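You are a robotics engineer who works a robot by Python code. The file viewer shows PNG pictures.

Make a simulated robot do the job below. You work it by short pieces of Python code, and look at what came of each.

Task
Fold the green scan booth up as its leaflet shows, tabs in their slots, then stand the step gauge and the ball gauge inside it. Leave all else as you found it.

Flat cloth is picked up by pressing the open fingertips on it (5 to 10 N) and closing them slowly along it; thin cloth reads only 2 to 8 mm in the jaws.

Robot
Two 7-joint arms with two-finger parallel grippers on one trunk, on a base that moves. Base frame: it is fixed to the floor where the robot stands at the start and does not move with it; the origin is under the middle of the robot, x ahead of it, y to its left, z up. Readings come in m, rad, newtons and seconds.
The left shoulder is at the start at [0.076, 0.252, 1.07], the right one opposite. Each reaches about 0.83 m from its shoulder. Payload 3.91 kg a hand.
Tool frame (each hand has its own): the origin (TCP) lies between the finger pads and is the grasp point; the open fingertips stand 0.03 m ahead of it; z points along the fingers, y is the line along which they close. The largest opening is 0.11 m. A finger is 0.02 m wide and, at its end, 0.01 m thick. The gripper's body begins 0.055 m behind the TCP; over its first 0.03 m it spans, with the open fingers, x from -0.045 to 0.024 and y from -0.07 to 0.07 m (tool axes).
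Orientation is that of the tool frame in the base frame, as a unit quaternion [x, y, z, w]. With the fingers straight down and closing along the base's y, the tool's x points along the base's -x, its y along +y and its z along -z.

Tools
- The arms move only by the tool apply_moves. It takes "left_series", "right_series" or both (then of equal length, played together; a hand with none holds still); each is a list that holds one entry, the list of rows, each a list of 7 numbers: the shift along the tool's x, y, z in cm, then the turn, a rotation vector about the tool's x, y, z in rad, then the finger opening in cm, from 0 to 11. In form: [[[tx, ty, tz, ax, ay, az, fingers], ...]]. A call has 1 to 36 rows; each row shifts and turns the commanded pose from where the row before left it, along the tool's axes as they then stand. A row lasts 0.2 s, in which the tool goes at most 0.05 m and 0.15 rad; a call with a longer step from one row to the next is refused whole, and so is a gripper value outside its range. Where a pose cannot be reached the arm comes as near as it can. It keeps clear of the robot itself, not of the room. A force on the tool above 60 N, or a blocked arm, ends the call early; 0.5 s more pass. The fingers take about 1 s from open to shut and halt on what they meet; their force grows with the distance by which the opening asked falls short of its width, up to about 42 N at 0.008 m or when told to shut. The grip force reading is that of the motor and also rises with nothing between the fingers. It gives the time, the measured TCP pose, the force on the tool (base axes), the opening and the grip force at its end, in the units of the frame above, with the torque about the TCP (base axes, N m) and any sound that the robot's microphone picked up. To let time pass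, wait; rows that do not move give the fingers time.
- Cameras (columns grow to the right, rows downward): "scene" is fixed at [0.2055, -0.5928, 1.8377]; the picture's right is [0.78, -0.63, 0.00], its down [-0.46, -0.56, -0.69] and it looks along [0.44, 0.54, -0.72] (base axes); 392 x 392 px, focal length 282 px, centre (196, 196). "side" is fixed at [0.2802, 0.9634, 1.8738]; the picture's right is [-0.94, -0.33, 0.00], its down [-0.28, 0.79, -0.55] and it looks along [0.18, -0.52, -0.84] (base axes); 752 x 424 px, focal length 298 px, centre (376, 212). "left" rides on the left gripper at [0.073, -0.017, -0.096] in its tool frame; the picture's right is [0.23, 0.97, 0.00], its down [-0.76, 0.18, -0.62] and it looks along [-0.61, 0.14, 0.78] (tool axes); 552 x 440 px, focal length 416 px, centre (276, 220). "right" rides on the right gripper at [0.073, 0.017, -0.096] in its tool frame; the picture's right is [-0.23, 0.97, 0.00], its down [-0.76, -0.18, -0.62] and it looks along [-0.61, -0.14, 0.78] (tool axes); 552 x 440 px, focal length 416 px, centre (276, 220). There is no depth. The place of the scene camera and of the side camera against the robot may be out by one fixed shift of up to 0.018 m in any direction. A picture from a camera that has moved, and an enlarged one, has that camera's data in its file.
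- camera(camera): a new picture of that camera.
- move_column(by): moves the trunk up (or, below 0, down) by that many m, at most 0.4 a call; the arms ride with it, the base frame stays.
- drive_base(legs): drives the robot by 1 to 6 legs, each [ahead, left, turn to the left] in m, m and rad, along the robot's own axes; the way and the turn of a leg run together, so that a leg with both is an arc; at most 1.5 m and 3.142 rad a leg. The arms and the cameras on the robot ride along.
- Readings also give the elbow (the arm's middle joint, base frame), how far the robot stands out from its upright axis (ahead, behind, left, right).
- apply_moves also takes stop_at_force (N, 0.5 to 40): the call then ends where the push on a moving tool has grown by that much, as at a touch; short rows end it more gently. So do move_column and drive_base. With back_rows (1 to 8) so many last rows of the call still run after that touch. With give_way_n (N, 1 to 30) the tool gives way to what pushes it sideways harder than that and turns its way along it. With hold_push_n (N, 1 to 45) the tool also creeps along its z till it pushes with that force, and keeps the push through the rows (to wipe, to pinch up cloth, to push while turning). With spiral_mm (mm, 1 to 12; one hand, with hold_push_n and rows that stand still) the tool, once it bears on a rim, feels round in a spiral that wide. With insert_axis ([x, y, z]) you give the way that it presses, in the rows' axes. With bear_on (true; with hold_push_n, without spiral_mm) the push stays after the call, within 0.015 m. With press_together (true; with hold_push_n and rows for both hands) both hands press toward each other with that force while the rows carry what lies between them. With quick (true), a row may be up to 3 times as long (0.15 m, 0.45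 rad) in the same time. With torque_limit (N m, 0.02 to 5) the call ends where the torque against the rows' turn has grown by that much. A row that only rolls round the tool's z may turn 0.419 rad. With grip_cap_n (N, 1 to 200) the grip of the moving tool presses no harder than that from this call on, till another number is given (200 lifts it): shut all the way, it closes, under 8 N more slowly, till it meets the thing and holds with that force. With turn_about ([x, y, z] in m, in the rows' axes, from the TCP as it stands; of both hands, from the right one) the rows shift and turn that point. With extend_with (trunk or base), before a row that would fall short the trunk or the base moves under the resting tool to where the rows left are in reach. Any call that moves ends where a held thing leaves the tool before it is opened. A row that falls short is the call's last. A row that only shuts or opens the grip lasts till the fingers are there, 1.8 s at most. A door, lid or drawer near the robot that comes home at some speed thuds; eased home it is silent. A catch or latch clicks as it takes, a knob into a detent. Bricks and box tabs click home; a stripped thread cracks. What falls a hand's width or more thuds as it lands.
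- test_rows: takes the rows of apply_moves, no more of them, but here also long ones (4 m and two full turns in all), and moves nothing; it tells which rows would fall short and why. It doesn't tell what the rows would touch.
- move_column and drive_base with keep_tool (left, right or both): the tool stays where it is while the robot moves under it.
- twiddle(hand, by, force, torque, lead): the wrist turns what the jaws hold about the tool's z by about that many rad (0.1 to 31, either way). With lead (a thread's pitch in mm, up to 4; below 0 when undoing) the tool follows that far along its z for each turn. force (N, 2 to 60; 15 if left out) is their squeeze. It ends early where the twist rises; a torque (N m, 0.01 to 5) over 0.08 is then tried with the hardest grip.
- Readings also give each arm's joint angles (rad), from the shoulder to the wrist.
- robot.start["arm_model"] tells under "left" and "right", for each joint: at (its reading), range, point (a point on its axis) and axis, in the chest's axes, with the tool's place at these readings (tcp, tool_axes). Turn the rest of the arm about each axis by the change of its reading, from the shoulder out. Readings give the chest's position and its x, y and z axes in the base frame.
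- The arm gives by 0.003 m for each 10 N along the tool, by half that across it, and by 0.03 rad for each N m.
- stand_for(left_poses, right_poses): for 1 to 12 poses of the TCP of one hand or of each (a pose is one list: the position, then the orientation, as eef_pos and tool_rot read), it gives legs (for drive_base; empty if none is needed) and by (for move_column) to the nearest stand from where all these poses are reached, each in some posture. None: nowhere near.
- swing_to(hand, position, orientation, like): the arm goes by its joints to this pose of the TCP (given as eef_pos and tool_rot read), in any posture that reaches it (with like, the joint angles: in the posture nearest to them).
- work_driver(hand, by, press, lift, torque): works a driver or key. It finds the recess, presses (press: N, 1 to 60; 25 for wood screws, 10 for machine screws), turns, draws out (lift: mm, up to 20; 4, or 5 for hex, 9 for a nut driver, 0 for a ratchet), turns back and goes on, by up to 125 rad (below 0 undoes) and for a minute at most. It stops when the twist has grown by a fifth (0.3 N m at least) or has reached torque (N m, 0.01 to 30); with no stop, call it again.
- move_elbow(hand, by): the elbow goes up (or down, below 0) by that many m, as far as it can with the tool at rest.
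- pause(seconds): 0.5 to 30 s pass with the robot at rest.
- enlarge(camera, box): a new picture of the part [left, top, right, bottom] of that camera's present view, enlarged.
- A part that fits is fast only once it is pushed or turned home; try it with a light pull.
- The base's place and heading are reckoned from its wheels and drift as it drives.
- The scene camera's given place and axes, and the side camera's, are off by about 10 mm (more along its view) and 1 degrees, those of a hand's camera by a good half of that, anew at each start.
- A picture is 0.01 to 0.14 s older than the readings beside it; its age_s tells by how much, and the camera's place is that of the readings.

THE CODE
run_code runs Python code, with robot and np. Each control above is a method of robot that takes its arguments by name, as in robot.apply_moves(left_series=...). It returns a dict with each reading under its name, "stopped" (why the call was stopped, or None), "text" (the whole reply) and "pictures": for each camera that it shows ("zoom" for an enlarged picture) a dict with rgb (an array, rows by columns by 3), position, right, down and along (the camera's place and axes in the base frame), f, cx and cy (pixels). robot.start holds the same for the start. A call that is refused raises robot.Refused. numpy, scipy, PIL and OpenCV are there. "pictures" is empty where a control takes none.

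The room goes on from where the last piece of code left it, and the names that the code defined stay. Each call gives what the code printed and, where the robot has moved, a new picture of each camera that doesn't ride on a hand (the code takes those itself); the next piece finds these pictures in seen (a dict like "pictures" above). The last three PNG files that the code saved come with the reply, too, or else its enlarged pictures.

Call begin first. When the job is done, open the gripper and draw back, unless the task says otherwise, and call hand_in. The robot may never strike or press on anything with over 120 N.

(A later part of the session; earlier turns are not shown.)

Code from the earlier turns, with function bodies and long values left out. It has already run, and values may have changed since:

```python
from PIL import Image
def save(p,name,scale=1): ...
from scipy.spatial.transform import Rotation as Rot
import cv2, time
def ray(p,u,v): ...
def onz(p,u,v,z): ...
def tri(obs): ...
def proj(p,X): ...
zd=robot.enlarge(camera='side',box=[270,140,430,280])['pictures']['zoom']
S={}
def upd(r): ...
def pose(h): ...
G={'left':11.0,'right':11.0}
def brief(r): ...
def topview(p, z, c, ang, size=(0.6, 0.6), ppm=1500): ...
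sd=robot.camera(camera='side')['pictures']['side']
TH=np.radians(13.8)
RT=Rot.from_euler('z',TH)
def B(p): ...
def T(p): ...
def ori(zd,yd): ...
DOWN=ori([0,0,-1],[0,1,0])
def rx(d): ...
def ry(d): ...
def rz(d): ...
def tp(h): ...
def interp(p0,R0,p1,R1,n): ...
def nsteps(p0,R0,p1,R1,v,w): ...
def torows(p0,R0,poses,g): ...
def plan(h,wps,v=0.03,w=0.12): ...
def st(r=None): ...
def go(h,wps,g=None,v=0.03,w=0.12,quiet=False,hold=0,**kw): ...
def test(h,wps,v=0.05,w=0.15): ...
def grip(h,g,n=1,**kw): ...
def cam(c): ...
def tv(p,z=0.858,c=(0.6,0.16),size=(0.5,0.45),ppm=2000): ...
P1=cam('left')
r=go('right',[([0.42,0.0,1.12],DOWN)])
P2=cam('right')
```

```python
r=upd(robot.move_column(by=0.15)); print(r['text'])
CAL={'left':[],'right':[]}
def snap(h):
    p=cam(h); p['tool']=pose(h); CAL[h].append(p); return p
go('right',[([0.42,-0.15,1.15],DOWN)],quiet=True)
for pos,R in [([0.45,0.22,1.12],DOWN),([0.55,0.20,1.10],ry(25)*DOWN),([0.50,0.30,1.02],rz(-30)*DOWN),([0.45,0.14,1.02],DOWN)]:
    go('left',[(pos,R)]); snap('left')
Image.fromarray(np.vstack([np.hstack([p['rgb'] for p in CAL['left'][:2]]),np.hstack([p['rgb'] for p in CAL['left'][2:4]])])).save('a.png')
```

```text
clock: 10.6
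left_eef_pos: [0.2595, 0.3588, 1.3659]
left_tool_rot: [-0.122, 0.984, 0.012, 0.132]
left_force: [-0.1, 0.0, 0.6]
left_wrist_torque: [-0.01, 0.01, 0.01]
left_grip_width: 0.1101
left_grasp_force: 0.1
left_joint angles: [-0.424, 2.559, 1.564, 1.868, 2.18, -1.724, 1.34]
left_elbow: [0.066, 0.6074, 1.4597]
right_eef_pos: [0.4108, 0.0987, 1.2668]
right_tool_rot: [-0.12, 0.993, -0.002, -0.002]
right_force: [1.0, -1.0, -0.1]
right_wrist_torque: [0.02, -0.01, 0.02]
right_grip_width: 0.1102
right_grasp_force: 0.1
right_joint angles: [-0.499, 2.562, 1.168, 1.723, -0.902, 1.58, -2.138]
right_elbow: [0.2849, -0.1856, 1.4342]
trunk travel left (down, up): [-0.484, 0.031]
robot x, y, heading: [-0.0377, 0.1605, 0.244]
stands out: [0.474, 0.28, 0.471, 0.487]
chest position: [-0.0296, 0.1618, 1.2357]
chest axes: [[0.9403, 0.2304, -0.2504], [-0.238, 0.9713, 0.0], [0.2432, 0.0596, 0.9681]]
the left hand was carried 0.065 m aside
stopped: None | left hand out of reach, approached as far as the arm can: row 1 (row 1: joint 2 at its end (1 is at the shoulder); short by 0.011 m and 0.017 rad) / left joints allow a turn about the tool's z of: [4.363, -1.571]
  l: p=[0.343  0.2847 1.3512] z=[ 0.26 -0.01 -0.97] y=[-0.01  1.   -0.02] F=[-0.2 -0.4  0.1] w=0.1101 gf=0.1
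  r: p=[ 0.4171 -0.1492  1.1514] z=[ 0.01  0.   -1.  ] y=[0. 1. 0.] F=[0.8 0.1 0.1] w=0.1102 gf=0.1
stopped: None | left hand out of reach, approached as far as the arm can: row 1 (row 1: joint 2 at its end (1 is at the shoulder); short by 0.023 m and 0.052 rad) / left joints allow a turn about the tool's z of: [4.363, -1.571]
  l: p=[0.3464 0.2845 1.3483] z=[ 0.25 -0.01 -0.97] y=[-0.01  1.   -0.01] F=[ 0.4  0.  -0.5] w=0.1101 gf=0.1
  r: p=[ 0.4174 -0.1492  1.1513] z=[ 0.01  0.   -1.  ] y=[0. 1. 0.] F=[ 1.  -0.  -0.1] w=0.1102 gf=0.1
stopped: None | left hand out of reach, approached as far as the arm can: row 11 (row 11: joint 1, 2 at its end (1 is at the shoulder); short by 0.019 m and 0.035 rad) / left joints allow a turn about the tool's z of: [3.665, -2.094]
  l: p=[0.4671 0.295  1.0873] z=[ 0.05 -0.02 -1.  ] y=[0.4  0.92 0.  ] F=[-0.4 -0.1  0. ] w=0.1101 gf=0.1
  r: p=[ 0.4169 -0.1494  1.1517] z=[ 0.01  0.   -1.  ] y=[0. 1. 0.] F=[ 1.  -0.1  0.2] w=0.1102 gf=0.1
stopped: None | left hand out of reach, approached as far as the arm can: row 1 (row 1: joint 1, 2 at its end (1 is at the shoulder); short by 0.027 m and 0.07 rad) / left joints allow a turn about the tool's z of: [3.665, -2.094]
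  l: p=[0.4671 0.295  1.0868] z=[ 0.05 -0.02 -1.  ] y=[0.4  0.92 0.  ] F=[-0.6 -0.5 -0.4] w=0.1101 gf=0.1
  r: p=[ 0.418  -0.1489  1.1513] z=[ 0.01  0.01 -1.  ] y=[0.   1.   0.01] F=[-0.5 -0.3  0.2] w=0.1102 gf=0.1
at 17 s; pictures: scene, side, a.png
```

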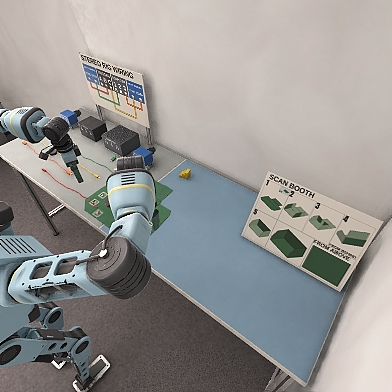

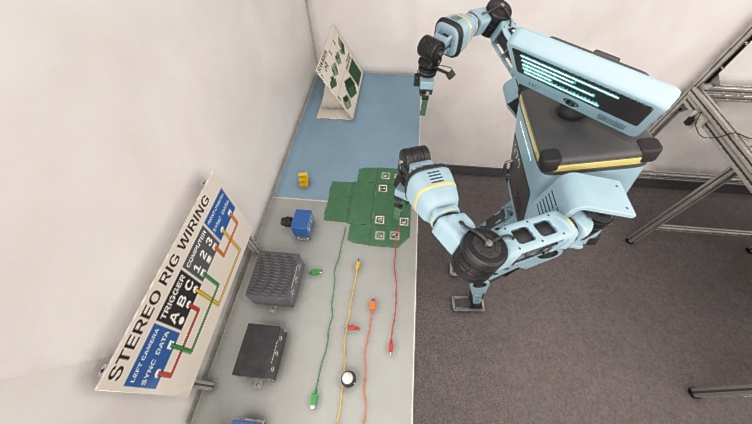

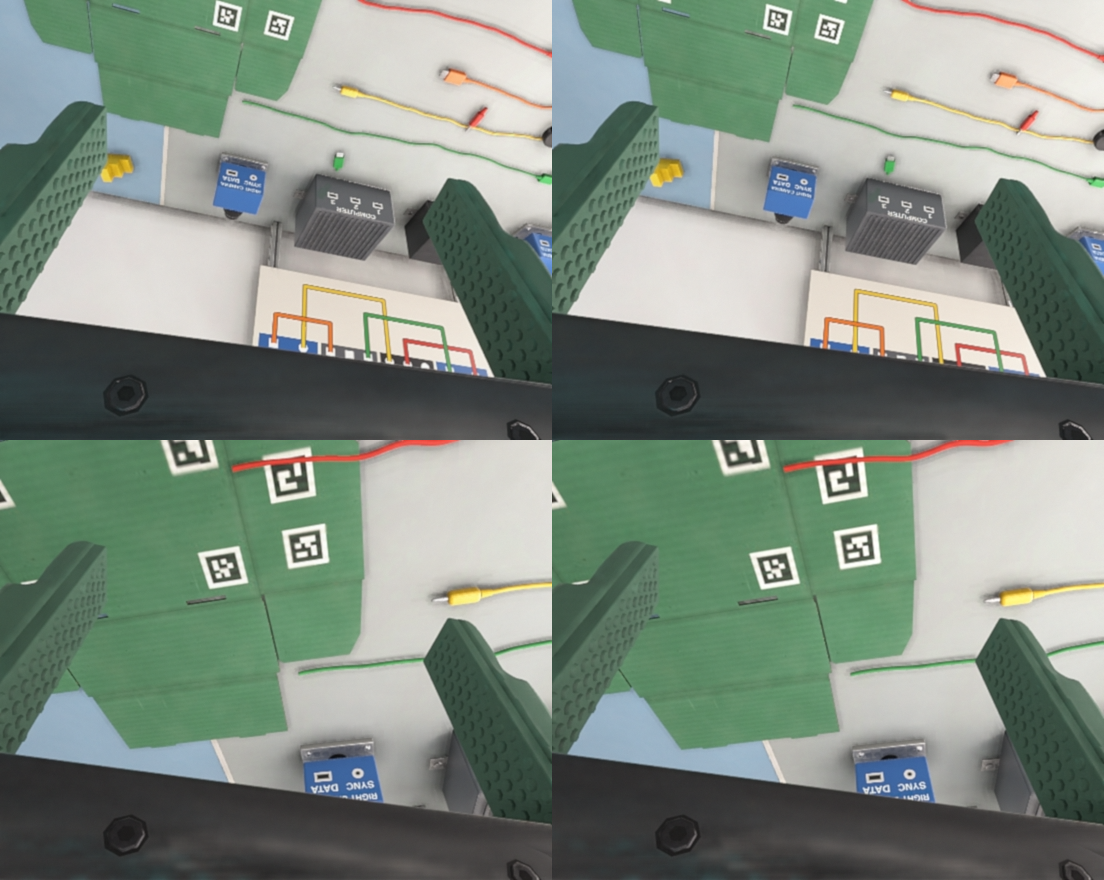

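```python
from scipy.optimize import least_squares
AM=robot.start['arm_model']
def chest():
    return np.array(S['chest position']),np.array(S['chest axes']).T
def fk(h,q,ch=None,pts=False):
    m=AM[h];R=np.eye(3);t=np.zeros(3);P=[]
    for i in range(7):
        a=np.array(m['axis'][i]);a=a/np.linalg.norm(a);p=np.array(m['point'][i])
        P.append(R@p+t)
        Ri=Rot.from_rotvec(a*(q[i]-m['at'][i])).as_matrix()
        t=R@(p-Ri@p)+t;R=R@Ri
    pos=R@np.array(m['tcp'])+t;Rt=R@np.array(m['tool_axes']).T
    c,C=ch or chest()
    if pts: return np.array([T(c+C@x) for x in P+[pos]])
    return T(c+C@pos),RT.inv()*Rot.from_matrix(C@Rt)
for h in('left','right'):
    p,R=fk(h,S[h+'_joint angles']);p1,R1=tp(h);print(p-p1,(R.inv()*R1).magnitude(),S[h+'_joint angles'])
    print(fk(h,S[h+'_joint angles'],pts=True))
def ik(h,p,R,q0=None,n=12,ch=None,wl=0.003):
    rg=np.array(AM[h]['range']);mid=rg.mean(1);hw=(rg[:,1]-rg[:,0])/2;sol=[]
    rng=np.random.default_rng(0)
    def f(q):
        pp,RR=fk(h,q,ch)
        return np.r_[pp-p,0.3*(RR.inv()*R).as_rotvec(),wl*((q-mid)/hw)**3]
    for k in range(n if q0 is None else 1):
        x0=np.clip(q0,rg[:,0]+1e-3,rg[:,1]-1e-3) if q0 is not None else mid+hw*rng.uniform(-.8,.8,7)
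        s=least_squares(f,x0,bounds=(rg[:,0],rg[:,1]),max_nfev=60)
        e=np.linalg.norm(s.fun[:6])
        if (e<0.004 or q0 is not None) and not any(np.abs(s.x-x[1]).max()<0.2 for x in sol): sol.append((float(np.min(hw-np.abs(s.x-mid))),s.x,e))
    return sorted(sol,key=lambda x:-x[0])
t0=time.time()
for h,p in(('left',[0.5,0.28,0.95]),('right',[0.5,0.04,0.95])):
    for m,q,e in ik(h,np.array(p),DOWN): print(h,round(m,2),q.round(2),fk(h,q,pts=True)[3])
print(time.time()-t0)
```

```text
[0.0009 0.0003 0.0009] 0.0028235584911510746 [-1.145, 2.56, 1.489, 1.785, 1.674, -1.52, 0.785]
[[0.0281 0.3459 1.2307]
 [0.0281 0.4159 1.2306]
 [0.1103 0.4707 1.2449]
 [0.3187 0.5735 1.2785]
 [0.3824 0.4928 1.2811]
 [0.4587 0.2984 1.2774]
 [0.4613 0.2975 1.2224]
 [0.4679 0.2953 1.0877]]
[-0.0004 -0.0001  0.0005] 0.0016796224613868883 [-0.578, 2.138, 0.988, 1.951, -1.201, 1.492, -2.321]
[[ 0.0279 -0.0181  1.2307]
 [ 0.0279 -0.0881  1.2307]
 [ 0.0675 -0.1724  1.2668]
 [ 0.1867 -0.3554  1.3531]
 [ 0.2746 -0.3023  1.3569]
 [ 0.4167 -0.1499  1.3419]
 [ 0.4169 -0.1496  1.2868]
 [ 0.4176 -0.149   1.1518]]
left 0.65 [ 1.76  0.45 -1.75  1.55 -1.62  1.36 -2.03] [0.3391 0.5352 1.2058]
left 0.59 [ 1.71  0.46 -1.68  1.55  1.47 -1.41  1.1 ] [0.337  0.537  1.1914]
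right 0.65 [ 1.76  0.47 -1.75  1.56 -1.63  1.36 -2.04] [ 0.3366 -0.2134  1.2059]
right 0.59 [ 1.71  0.48 -1.67  1.56  1.47 -1.41  1.09] [ 0.3343 -0.2153  1.1914]
5.299493312835693
at 17 s; pictures: none, as the robot has not moved
```

```python
def swing(h,p,R,like=None):
    kw={} if like is None else dict(like=[float(x) for x in like])
    try:
        r=upd(robot.swing_to(hand=h,position=[float(x) for x in B(p)],orientation=[float(x) for x in (RT*R).as_quat()],**kw))
    except robot.Refused as e:
        print('refused',e); return None
    st(r); print(S[h+'_joint angles']); return r
for h,p in(('left',[0.46,0.36,1.10]),('right',[0.46,-0.08,1.10])):
    m,q,e=ik(h,np.array(p),DOWN,q0=[1.71,0.46,-1.68,1.55,1.47,-1.41,1.1])[0]; print(m,q,e)
    swing(h,p,DOWN,q)
```

```text
0.45344960955623037 [ 2.0641  0.7344 -1.7043  1.8249  1.7488 -1.5537  1.0777] 1.3682838078044384e-05
stopped: None | 
  l: p=[0.461  0.3618 1.0997] z=[-0. -0. -1.] y=[ 0.  1. -0.] F=[ 0.8 -0.4  0.3] w=0.1101 gf=0.0
  r: p=[ 0.4179 -0.1489  1.1515] z=[ 0.01  0.01 -1.  ] y=[0.   1.   0.01] F=[-0.4  0.5  0.6] w=0.1102 gf=0.2
[2.021, 0.74, -1.642, 1.826, 1.726, -1.592, 1.079]
0.42935515407337665 [ 2.0612  0.8495 -1.6984  1.8395  1.7328 -1.5778  0.9801] 1.4747682732511379e-05
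stopped: None | 
  l: p=[0.4607 0.3617 1.0997] z=[-0. -0. -1.] y=[ 0.  1. -0.] F=[ 0.6  0.2 -1.8] w=0.1101 gf=0.2
  r: p=[ 0.4585 -0.0802  1.1008] z=[-0.  0. -1.] y=[-0.  1.  0.] F=[-0.3  0.4  0.6] w=0.1102 gf=0.1
[2.012, 0.853, -1.635, 1.84, 1.71, -1.611, 0.984]
at 32 s; pictures: scene, side
```

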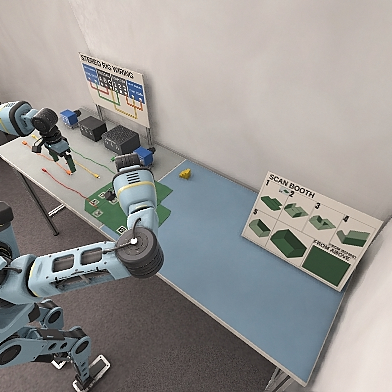

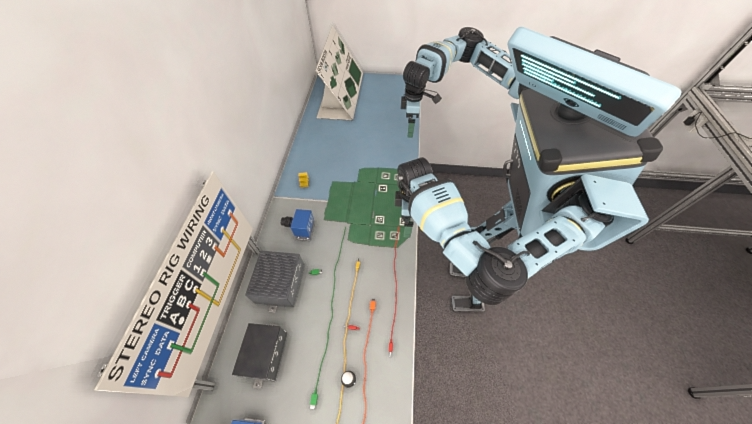

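```python
def bad(r): return bool(r.get('stopped')) or 'out of reach' in r['text']
def go(h,wps,g=None,v=0.03,w=0.12,quiet=False,hold=0,**kw):
    if g is not None: G[h]=g
    ps=plan(h,wps,v,w); ps+=[ps[-1]]*hold
    p0,R0=tp(h)
    rows=torows(p0,R0,ps,G[h])
    for i in range(0,len(rows),36):
        r=upd(robot.apply_moves(**{h+'_series':[rows[i:i+36]]},**kw))
        if bad(r): break
    if not quiet or bad(r): st(r)
    return r
def mosaic(ps,name,nc=2,sc=1):
    ims=[p['rgb'] if isinstance(p,dict) else p for p in ps]
    H=max(i.shape[0] for i in ims);W=max(i.shape[1] for i in ims)
    nr=(len(ims)+nc-1)//nc;M=np.zeros((H*nr,W*nc,3),'u1')
    for k,i in enumerate(ims): M[k//nc*H:k//nc*H+i.shape[0],k%nc*W:k%nc*W+i.shape[1]]=i
    im=Image.fromarray(M)
    if sc!=1: im=im.resize((int(im.width*sc),int(im.height*sc)),Image.LANCZOS)
    im.save(name)
CAL={'left':[],'right':[]}
for pos,R in [([0.42,0.16,1.10],DOWN),([0.52,0.16,1.10],ry(25)*DOWN),([0.47,0.25,1.02],rz(-45)*DOWN),([0.42,0.22,0.98],DOWN),([0.50,0.28,1.02],rz(-80)*DOWN),([0.45,0.38,1.08],rz(-30)*DOWN)]:
    go('left',[(pos,R)],quiet=True); snap('left')
for pos,R in [([0.42,0.14,1.10],DOWN),([0.52,0.14,1.10],ry(25)*DOWN),([0.47,0.07,1.02],rz(45)*DOWN),([0.42,0.10,0.98],DOWN),([0.50,0.04,1.02],rz(80)*DOWN),([0.45,-0.06,1.08],rz(30)*DOWN)]:
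    go('right',[(pos,R)],quiet=True); snap('right')
mosaic(CAL['left'],'a.png',3);mosaic(CAL['right'],'b.png',3); st()
```

```text
l: p=[0.4483 0.3801 1.0797] z=[ 0. -0. -1.] y=[ 0.5   0.87 -0.  ] F=[ 0.6 -1.2  0.3] w=0.1101 gf=0.1
  r: p=[ 0.4506 -0.0617  1.0807] z=[ 0.01 -0.   -1.  ] y=[-0.5   0.86 -0.01] F=[-1.  -0.5  0.5] w=0.1102 gf=0.1
at 56 s; pictures: scene, side, a.png, b.png
```

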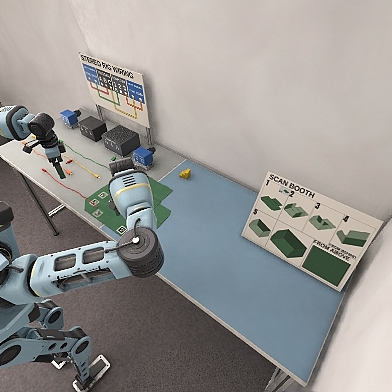

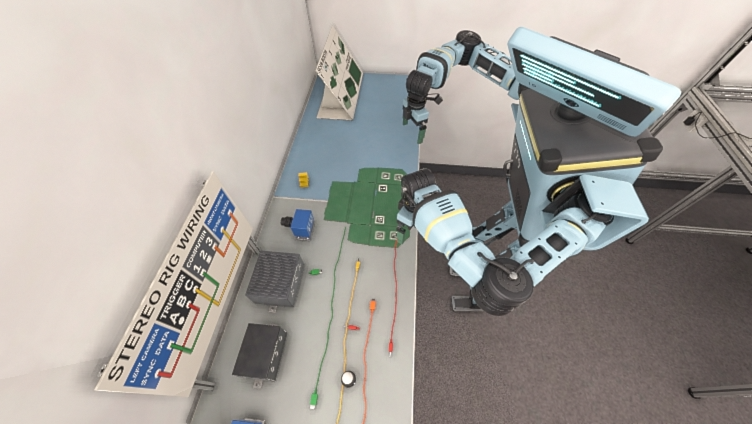

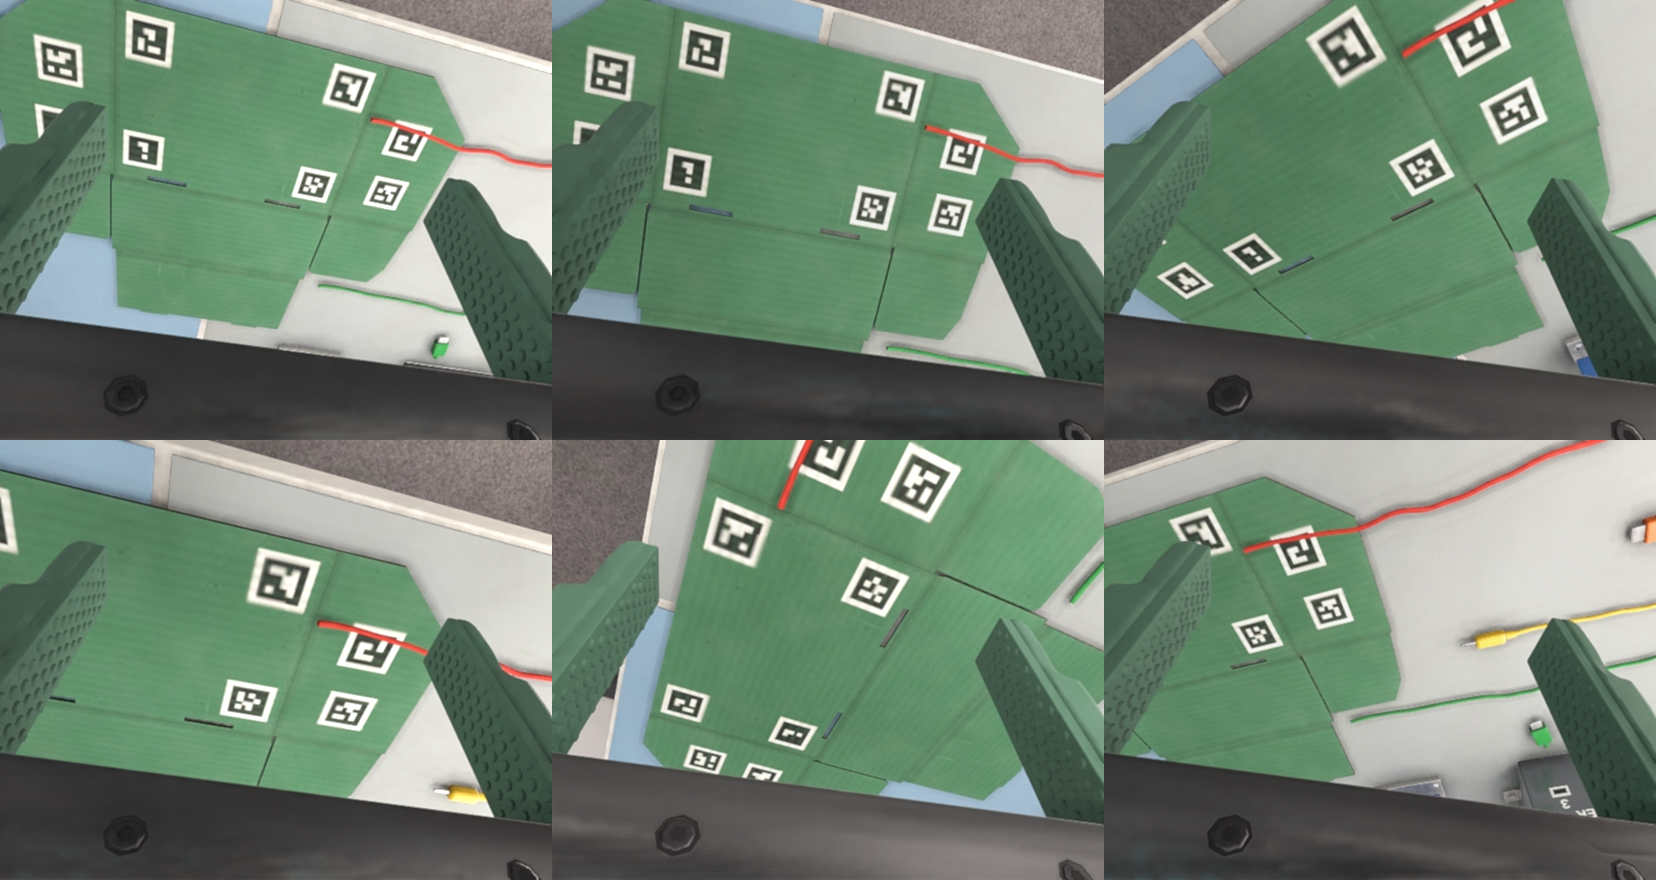

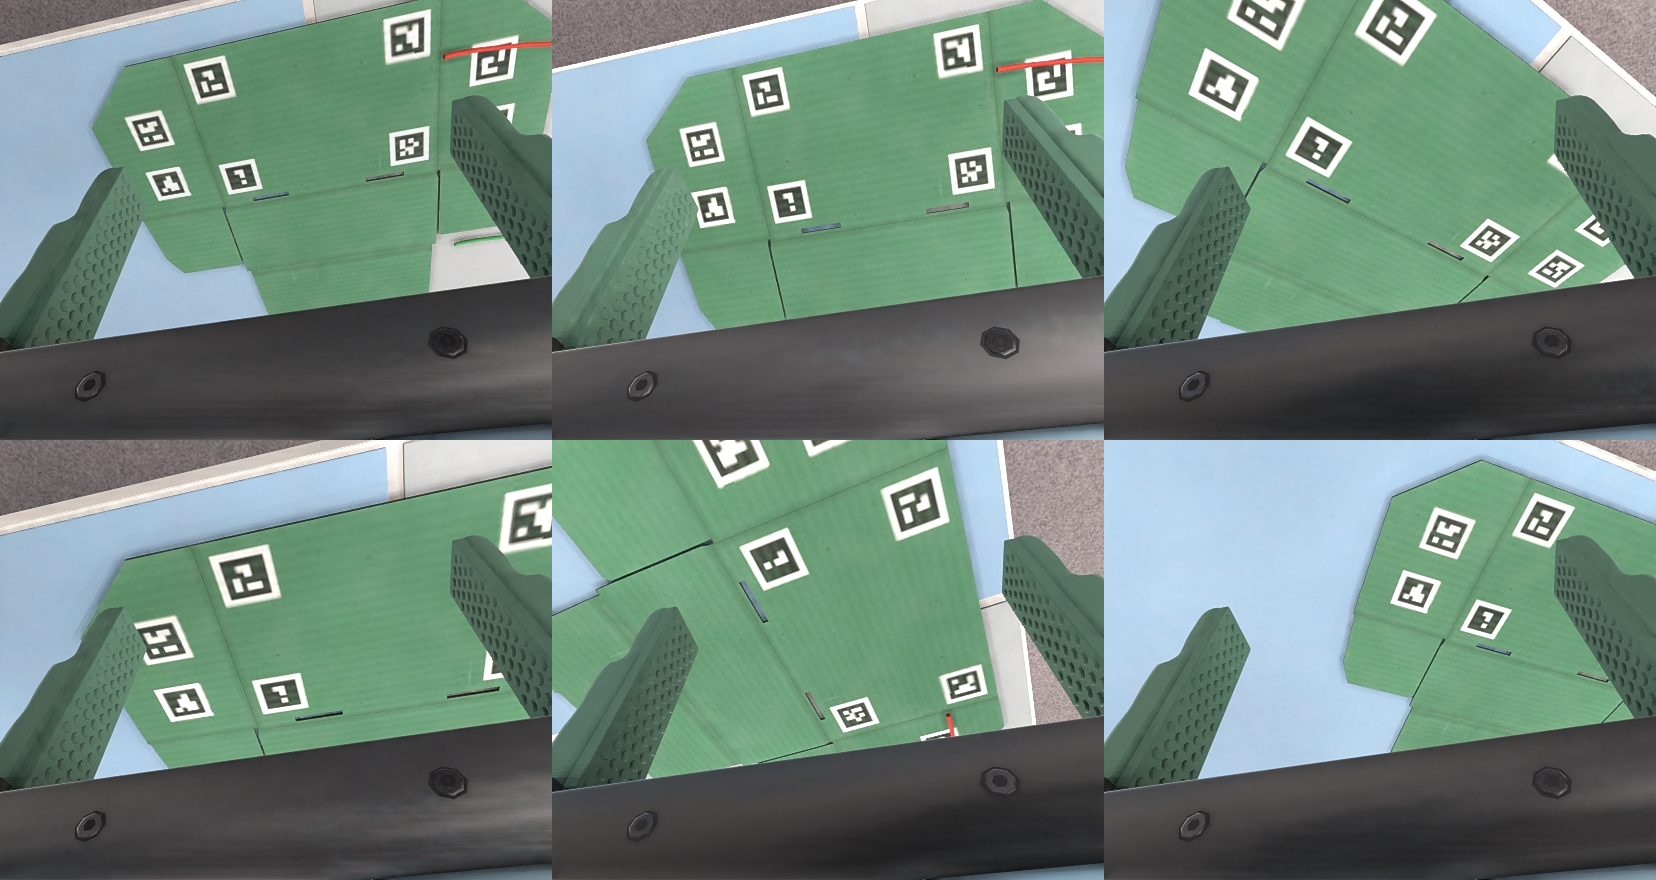

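```python
def quads(p,up=3):
    im=cv2.resize(p['rgb'],None,fx=up,fy=up,interpolation=cv2.INTER_CUBIC).astype(float)
    mn=im.min(2);mx=im.max(2)
    w=((im[...,0]>175)&(im[...,2]>165)&(im[...,2]-im[...,0]<25)).astype('u1')
    cs,hi=cv2.findContours(w,cv2.RETR_CCOMP,cv2.CHAIN_APPROX_NONE);out=[]
    for c,hh in zip(cs,hi[0] if hi is not None else []):
        a=cv2.contourArea(c)
        if a<150*up*up or a>15000*up*up or hh[3]!=-1 or hh[2]==-1: continue
        ap=cv2.approxPolyDP(c,0.04*cv2.arcLength(c,True),True)
        if len(ap)!=4 or abs(cv2.contourArea(ap)/a-1)>0.12: continue
        c=c[:,0].astype(float);ap=ap[:,0].astype(float)
        if c.min()<2 or c[:,0].max()>w.shape[1]-3 or c[:,1].max()>w.shape[0]-3: continue
        Ls=[];res=0
        for k in range(4):
            a0,a1=ap[k],ap[(k+1)%4];d=a1-a0;n=np.linalg.norm(d);d/=n
            t=(c-a0)@d/n;e=(c-a0)@[-d[1],d[0]];s=c[(t>.15)&(t<.85)&(abs(e)<0.12*n)]
            if len(s)<5: res=99;break
            m=s.mean(0);vv=np.linalg.svd(s-m,full_matrices=False)[2][1];Ls.append(np.r_[vv,-vv@m]);res=max(res,np.std((s-m)@vv))
        if res>0.5*up: continue
        q=np.array([np.cross(Ls[k-1],Ls[k]) for k in range(4)]);q=q/q[:,2:]
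        ce=np.cross(np.cross(q[0],q[2]),np.cross(q[1],q[3]));ce/=ce[2]
        out.append(((ce[:2]+.5)/up,(q[:,:2]+.5)/up))
    return out
obs=[];MK=[]
for h in CAL:
    for p in CAL[h]:
        for ce,q in quads(p):
            X=T(onz(p,*ce,0.858))
            d=[np.linalg.norm(X-m) for m in MK]
            if not d or min(d)>0.025: MK.append(X);i=len(MK)-1
            else: i=int(np.argmin(d))
            obs.append((h,p,i,ce))
print(np.array(MK),[sum(o[2]==i for o in obs) for i in range(len(MK))])
def fix(p,c):
    Rc=np.c_[p['right'],p['down'],p['along']];q=dict(p)
    q['position']=p['position']+Rc@c[:3];R2=Rc@Rot.from_rotvec(c[3:6]).as_matrix()
    q['right'],q['down'],q['along']=R2.T;return q
def f(x):
    c={'left':x[:6],'right':x[6:12]};M=x[12:].reshape(-1,3)
    return np.r_[np.concatenate([proj(fix(p,c[h]),B(M[i]))-ce for h,p,i,ce in obs]),x[:12]/np.tile([.01]*3+[.02]*3,2)*0.5,(M-np.array(MK)).ravel()*0.1]
s=least_squares(f,np.r_[np.zeros(12),np.ravel(MK)],loss='soft_l1')
print(s.x[:12].reshape(2,6));print(s.x[12:].reshape(-1,3));print(np.std(s.fun[:2*len(obs)]),np.abs(s.fun).max())
CC={'left':s.x[:6],'right':s.x[6:12]};MK0=s.x[12:].reshape(-1,3)
```

```text
[[ 0.5516  0.3046  0.858 ]
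 [ 0.5583  0.2324  0.858 ]
 [ 0.5578  0.0692  0.858 ]
 [ 0.4596  0.233   0.858 ]
 [ 0.4921  0.0011  0.858 ]
 [ 0.4587  0.0701  0.858 ]
 [ 0.5505 -0.0074  0.858 ]
 [ 0.8973  0.4926  0.858 ]
 [ 0.4227  0.1556  0.858 ]] [7, 10, 10, 8, 6, 8, 5, 1, 1]
[[-0.0006 -0.0017  0.0074  0.007   0.0009  0.0058]
 [-0.0031  0.0033 -0.0009  0.0092 -0.0002 -0.0069]]
[[ 0.5514  0.3035  0.852 ]
 [ 0.5576  0.2313  0.852 ]
 [ 0.5557  0.0694  0.852 ]
 [ 0.4597  0.2324  0.852 ]
 [ 0.4904  0.0022  0.8523]
 [ 0.4578  0.0705  0.8527]
 [ 0.5476 -0.0032  0.8524]
 [ 0.8939  0.4902  0.8519]
 [ 0.4252  0.1547  0.8569]]
0.5829329952535474 1.7623132340472907
at 56 s; pictures: none, as the robot has not moved
```

```python
def cam(c):
    p=robot.camera(camera=c)['pictures'][c]
    return fix(p,CC[c]) if c in CC else p
def zoom(c,box):
    p=robot.enlarge(camera=c,box=[int(b) for b in box])['pictures']['zoom']
    return fix(p,CC[c]) if c in CC else p
def tvg(p,z=0.852,c=(0.6,0.15),size=(0.5,0.45),ppm=2000,step=0.05):
    im=tv(p,z,c,size,ppm).copy();H,W=im.shape[:2]
    for a in np.arange(np.ceil((c[0]-size[1]/2)/step)*step,c[0]+size[1]/2,step):
        v=int(round(H/2-(a-c[0])*ppm));cv2.line(im,(0,v),(12,v),(255,0,0),1);cv2.putText(im,f'{a:.2f}',(14,v+4),0,0.4,(255,0,0),1)
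        for l in np.arange(np.ceil((c[1]-size[0]/2)/step)*step,c[1]+size[0]/2,step):
            u=int(round(W/2-(l-c[1])*ppm));cv2.drawMarker(im,(u,v),(255,0,0),0,7,1)
    for l in np.arange(np.ceil((c[1]-size[0]/2)/step)*step,c[1]+size[0]/2,step):
        u=int(round(W/2-(l-c[1])*ppm));cv2.putText(im,f'{l:.2f}',(u-14,12),0,0.4,(255,0,0),1)
    return im
Image.fromarray(tvg(fix(CAL['left'][0],CC['left']))).save('a.png')
Image.fromarray(tvg(fix(CAL['right'][0],CC['right']))).save('b.png')
Image.fromarray(tvg(zd)).save('c.png')
```

```text
at 56 s; pictures: a.png, b.png, c.png
```

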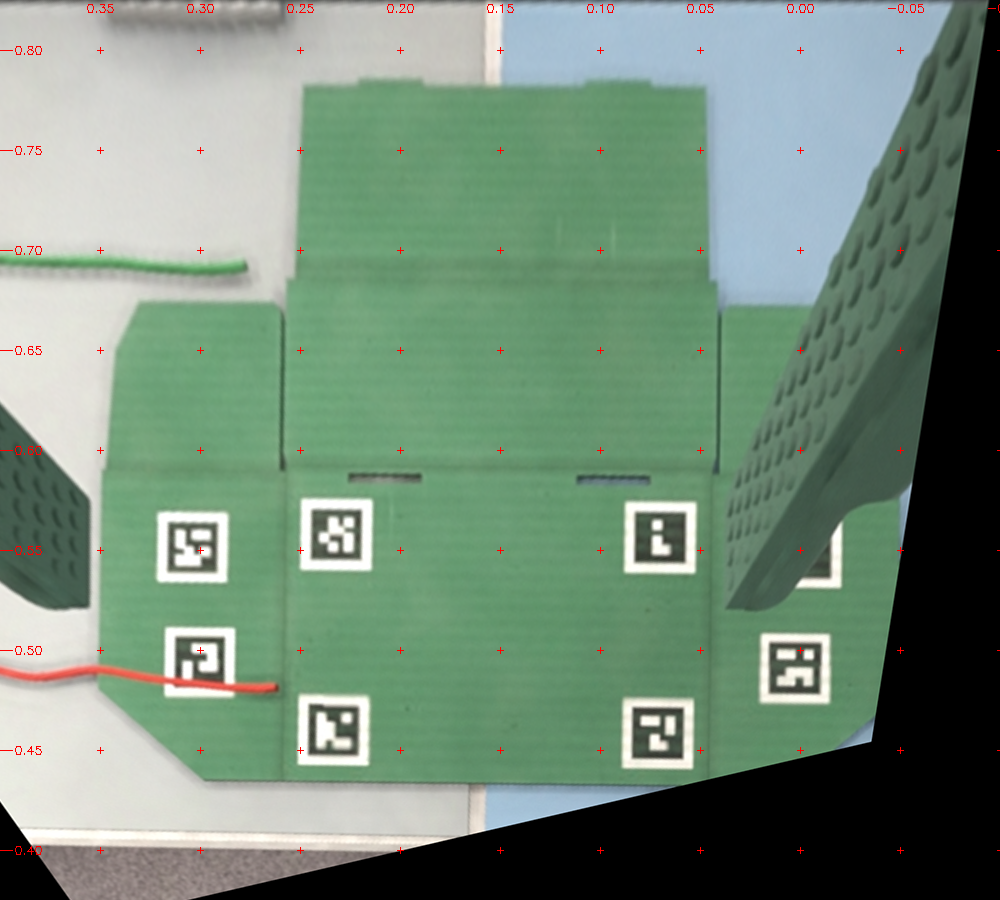

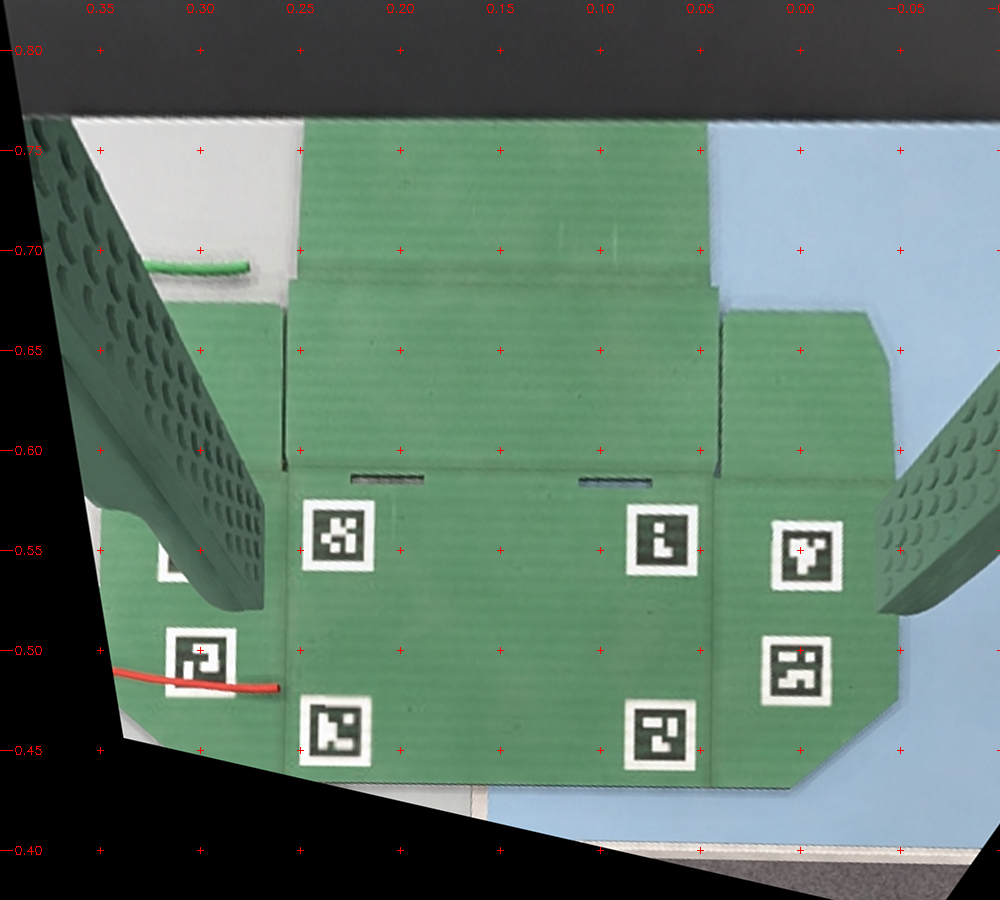

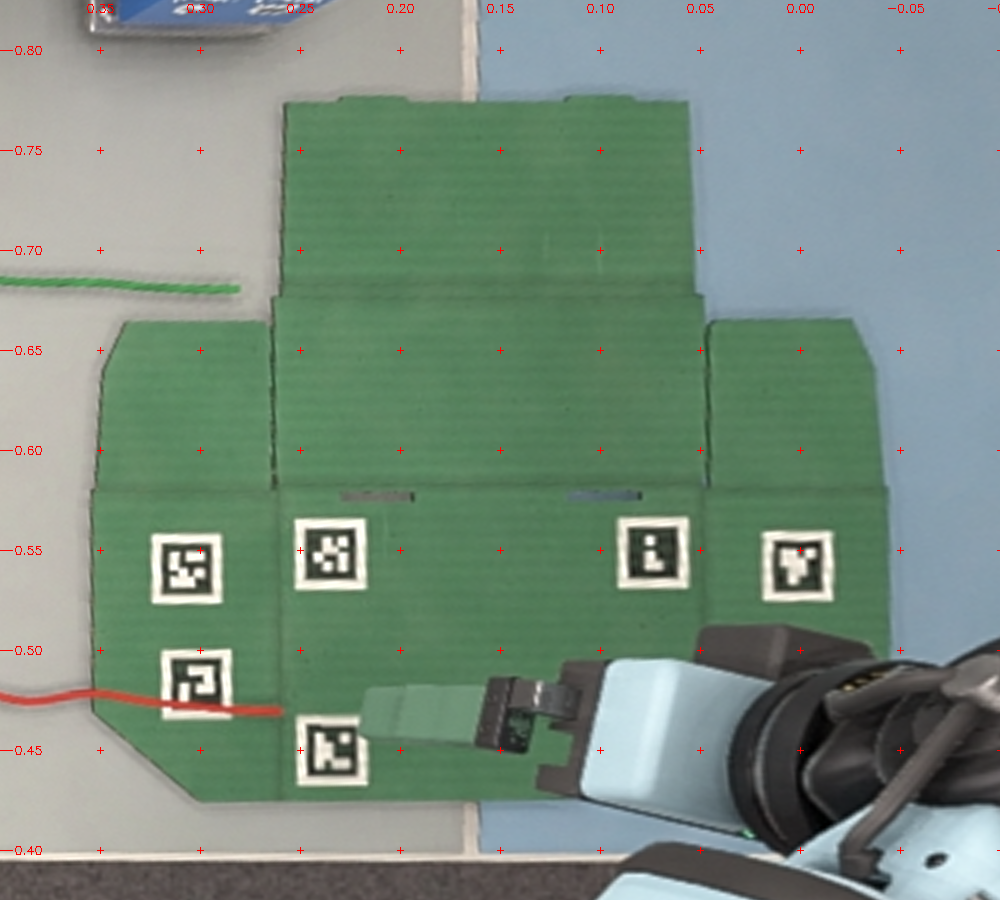

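```python
def chest_at(dz,a0=0.0,l0=-0.01):
    x=np.interp(dz,[0,0.15],[0.0595,0.0105]);z=1.081+dz*1.03;pit=np.interp(dz,[0,0.15],[31.7,14.5])
    return B([a0+x,l0,z]),(RT*ry(pit)).as_matrix()
def PINCH(psi,s): return ori([np.cos(np.radians(psi)),np.sin(np.radians(psi)),0],[0,0,s])
c45=np.sqrt(.5)
WL=ori([0,-c45,-c45],[-1,0,0]); WR=ori([0,c45,-c45],[1,0,0])
for dz in (0.03,0.13):
  ch=chest_at(dz)
  for name,h,p,R in [('pinchR 20 +','right',[0.36,-0.03,0.851],PINCH(20,1)),('pinchR 20 -','right',[0.36,-0.03,0.851],PINCH(20,-1)),('pinchR 45 -','right',[0.36,-0.03,0.851],PINCH(45,-1)),
                   ('wallL','left',[0.45,0.2,0.89],WL),('wallL2','left',[0.45,0.07,0.93],WL)]:
    for m,q,e in ik(h,np.array(p),R,n=6,ch=ch)[:2]: print(dz,name,round(m,2),q.round(2),fk(h,q,ch,pts=True)[3].round(2))
```

```text
0.03 pinchR 20 + 0.23 [-0.07 -0.02 -0.62  2.28 -0.77 -0.25  1.99] [-0.09 -0.24  0.81]
0.03 pinchR 20 + 0.23 [ 0.42  0.41 -1.08  2.28  1.98  0.85 -0.41] [ 0.06 -0.37  0.79]
0.03 pinchR 20 - 0.23 [ 0.06  0.14 -0.74  2.28 -1.06 -0.43 -0.75] [-0.05 -0.29  0.79]
0.03 pinchR 20 - 0.09 [-0.24 -0.31 -0.46  2.28 -2.43  0.24  0.34] [-0.12 -0.15  0.85]
0.03 pinchR 45 - 0.2 [ 0.44  0.59 -0.9   2.32 -0.62 -0.35 -0.67] [ 0.07 -0.43  0.81]
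0.03 pinchR 45 - 0.2 [ 0.34  0.51 -0.78  2.32 -0.33 -0.3  -1.02] [ 0.04 -0.41  0.8 ]
0.03 wallL 0.53 [ 1.46  1.13 -1.07  1.98  1.92 -1.08  2.21] [0.21 0.53 1.02]
0.03 wallL 0.53 [ 1.51  1.14 -1.14  1.98 -1.2   1.06 -0.94] [0.21 0.53 1.03]
0.03 wallL2 0.47 [ 1.7   0.84 -1.25  2.04 -1.42  1.01 -0.5 ] [0.3  0.47 1.02]
0.03 wallL2 0.37 [ 1.75  0.85 -1.31  2.04  1.75 -0.97  2.64] [0.3  0.47 1.04]
0.13 pinchR 20 + 0.61 [ 0.32  0.42 -1.14  1.9   1.72  0.82  0.06] [ 0.06 -0.37  0.89]
0.13 pinchR 20 + 0.52 [-0.07  0.12 -0.65  1.9   1.35  0.3   0.1 ] [-0.06 -0.28  0.89]
0.13 pinchR 20 - 0.61 [ 0.09  0.29 -0.87  1.9  -1.57 -0.55  0.03] [-0.01 -0.34  0.89]
0.13 pinchR 20 - 0.28 [-0.21 -0.12 -0.43  1.9  -0.17  0.09 -1.7 ] [-0.1  -0.21  0.91]
0.13 pinchR 45 - 0.59 [ 0.07  0.35 -0.64  1.92 -0.99  0.09 -0.44] [-0.01 -0.36  0.89]
0.13 pinchR 45 - 0.59 [ 0.09  0.37 -0.67  1.92 -0.73  0.07 -0.69] [-0.   -0.37  0.89]
0.13 wallL 0.79 [ 0.99  0.94 -0.95  1.72  1.78 -1.09  2.02] [0.19 0.5  1.05]
0.13 wallL 0.79 [ 1.12  0.98 -1.13  1.72 -1.28  1.   -1.15] [0.2  0.5  1.08]
0.13 wallL2 0.69 [ 1.31  0.76 -1.29  1.82 -1.49  0.92 -0.73] [0.26 0.45 1.08]
0.13 wallL2 0.59 [ 1.15  0.71 -1.07  1.82  1.55 -1.06  2.42] [0.25 0.44 1.04]
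at 56 s; pictures: none, as the robot has not moved
```

```python
r=upd(robot.drive_base(legs=[[0,-0.16,0]])); st(r); print(S['robot x, y, heading'],T(list(S['robot x, y, heading'][:2])+[0]))
go('left',[([0.44,0.16,1.06],DOWN)])
p=cam('left'); 
for ce,q in quads(p): print(T(onz(p,*ce,0.852)))
go('left',[([0.54,0.151,0.90],DOWN)],g=9)
r=go('left',[([0.54,0.151,0.875],DOWN)],v=0.002,stop_at_force=3)
save(cam('left'),'a.png',1.5)
```

```text
stopped: None | 
  l: p=[0.4485 0.2181 1.0788] z=[ 0. -0. -1.] y=[ 0.5   0.87 -0.  ] F=[ 0.6 -0.1  0.6] w=0.1101 gf=0.0
  r: p=[ 0.4496 -0.2228  1.0816] z=[ 0.01  0.   -1.  ] y=[-0.5   0.86 -0.  ] F=[-0.5 -0.2 -0.6] w=0.1102 gf=0.1
[-0.0028, -0.003, 0.242] [-0.0034 -0.0022  0.    ]
stopped: None | left joints allow a turn about the tool's z of: [4.189, -1.745]
  l: p=[0.4388 0.1607 1.0609] z=[ 0.    0.01 -1.  ] y=[0.   1.   0.01] F=[0.7 0.1 0.6] w=0.1101 gf=0.1
  r: p=[ 0.4497 -0.2239  1.0799] z=[ 0.01  0.   -1.  ] y=[-0.5   0.86 -0.  ] F=[-0.4 -0.1 -0.1] w=0.1102 gf=0.1
[0.5522 0.3022 0.852 ]
[0.5584 0.2302 0.852 ]
[0.5569 0.0678 0.852 ]
[0.4604 0.2314 0.852 ]
[0.4915 0.0003 0.852 ]
stopped: None | left joints allow a turn about the tool's z of: [3.84, -2.094]
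  l: p=[0.5391 0.1486 0.9006] z=[ 0. -0. -1.] y=[ 0.  1. -0.] F=[ 0.1 -0.2 -0.8] w=0.0899 gf=0.1
  r: p=[ 0.4496 -0.2237  1.0804] z=[ 0.01 -0.   -1.  ] y=[-0.5   0.86 -0.01] F=[ 0.3  0.3 -0.3] w=0.1102 gf=0.1
stopped: stopped in row 11 (left hand): the force on the tool changed by as much as was asked; the commanded pose now lies on the row's line, as far along as the tool got | left joints allow a turn about the tool's z of: [3.84, -2.094] / stopped in row 11 (left hand): the force on the tool changed by as much as was asked; the commanded pose now lies on the row's line, as far along as the tool got
  l: p=[0.5405 0.1502 0.8823] z=[ 0. -0. -1.] y=[ 0.  1. -0.] F=[-0.3 -0.2  0.3] w=0.0899 gf=0.1
  r: p=[ 0.4498 -0.2239  1.0801] z=[ 0.01  0.   -1.  ] y=[-0.5   0.86 -0.  ] F=[-0.2 -0.7 -0.9] w=0.1102 gf=0.0
at 65 s; pictures: scene, side, a.png
```

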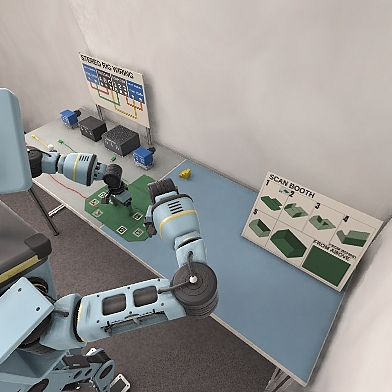

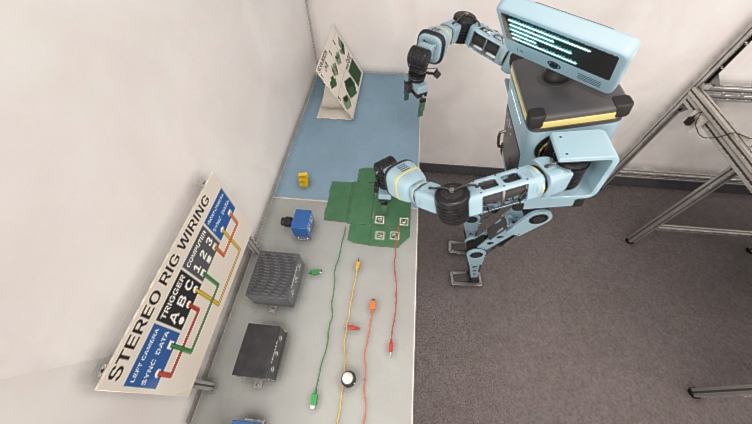

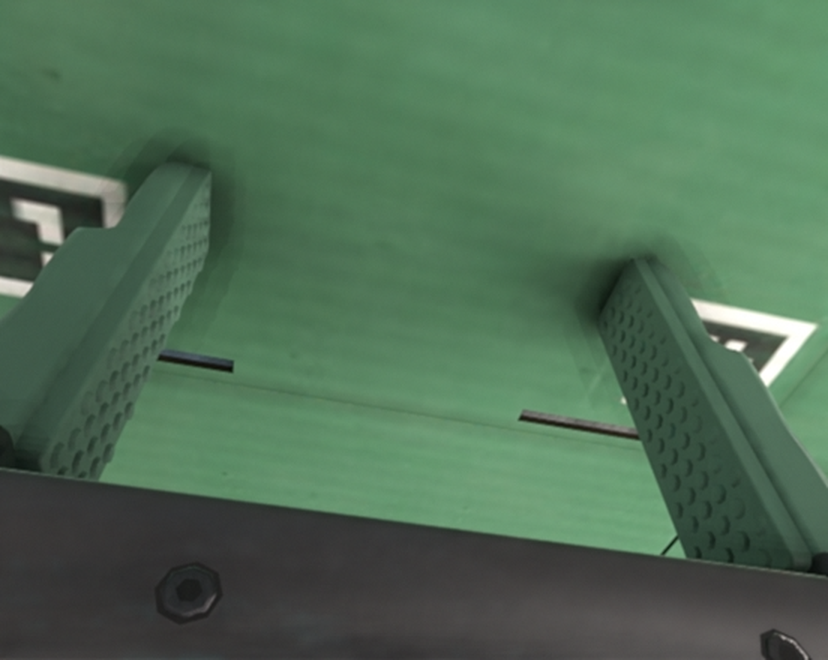

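```python
p,R=tp('left')
r=go('left',[(p,DOWN)],hold=2,hold_push_n=6)
p,R=tp('left')
r=go('left',[(p+[0,-0.04,0],DOWN)],v=0.005,hold_push_n=6)
z=zoom('side',[290,140,450,280]); save(z,'a.png',1.3)
```

```text
stopped: None | left joints allow a turn about the tool's z of: [3.84, -2.094]
  l: p=[0.5417 0.148  0.8822] z=[-0.  0. -1.] y=[-0.01  1.    0.  ] F=[ 0.8 -1.   7.9] w=0.0898 gf=0.0
  r: p=[ 0.4495 -0.2242  1.0796] z=[ 0.01  0.   -1.  ] y=[-0.5   0.86 -0.  ] F=[-0.   0.3  0.2] w=0.1102 gf=0.0
stopped: None | left joints allow a turn about the tool's z of: [3.84, -2.094]
  l: p=[0.5411 0.11   0.8832] z=[ 0.  0. -1.] y=[0. 1. 0.] F=[0.  1.4 6.4] w=0.0899 gf=0.0
  r: p=[ 0.4496 -0.2238  1.0803] z=[ 0.01  0.   -1.  ] y=[-0.5   0.86 -0.  ] F=[-0.3  0.6 -1. ] w=0.1102 gf=0.1
at 67 s; pictures: scene, side, a.png
```

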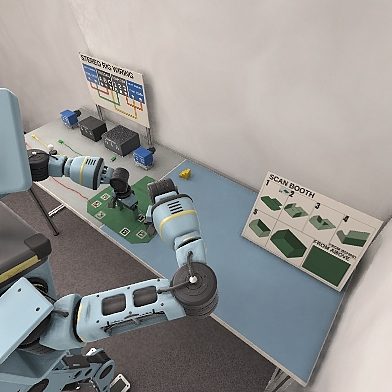

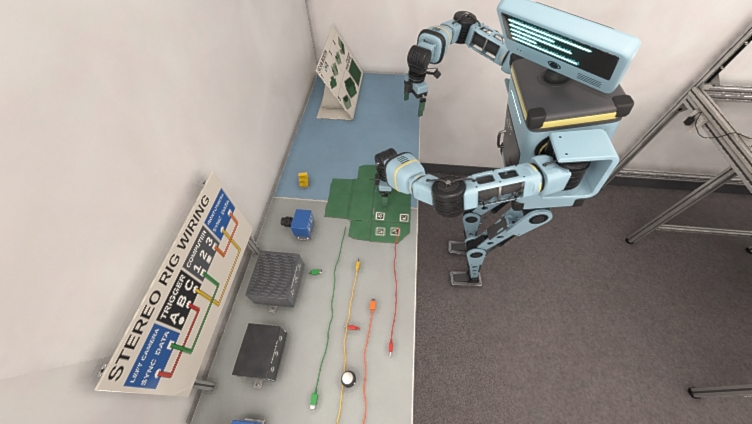

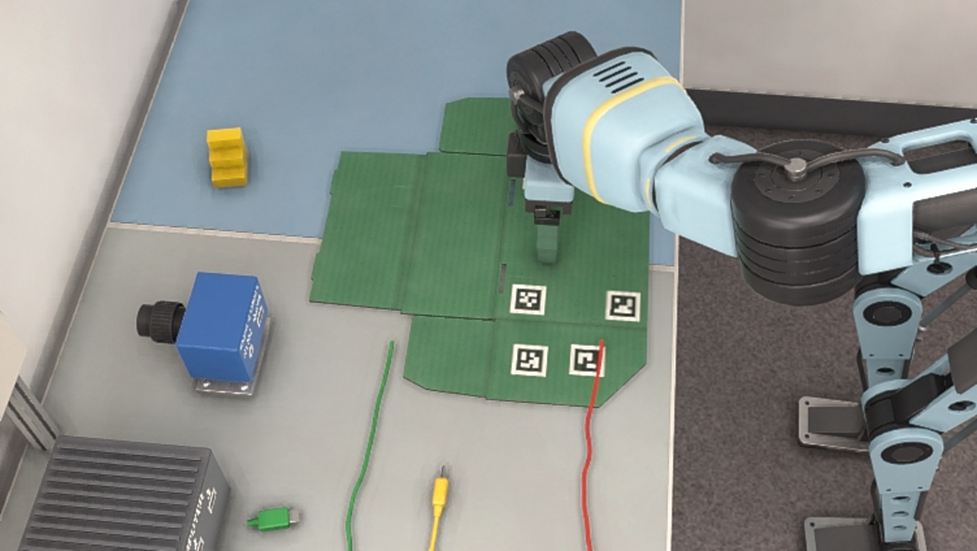

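```python
def mk(p,z=0.852):
    return np.array([T(onz(p,*ce,z))[:2] for ce,q in quads(p)])
def sidemk():
    z=zoom('side',[320,150,430,250]); return z,mk(z)
a=cam('left'); print(sidemk()[1])
p,R=tp('left')
r=go('left',[(p+[0,-0.03,0],DOWN)],v=0.003,hold_push_n=8)
b=cam('left'); z,m=sidemk(); print(m)
mosaic([a,b],'a.png'); save(z,'b.png')
```

```text
[[0.5405 0.289 ]
 [0.45   0.2156]
 [0.5483 0.2173]]
stopped: None | left joints allow a turn about the tool's z of: [3.84, -2.094]
  l: p=[0.5407 0.0823 0.8833] z=[ 0.  0. -1.] y=[0. 1. 0.] F=[0.9 3.9 9.6] w=0.0895 gf=0.1
  r: p=[ 0.4494 -0.2238  1.0804] z=[ 0.01 -0.   -1.  ] y=[-0.5   0.86 -0.01] F=[-1.2  0.1  1.5] w=0.1102 gf=0.1
[[0.5404 0.2726]
 [0.4503 0.1987]
 [0.5486 0.201 ]]
at 70 s; pictures: scene, side, a.png, b.png
```

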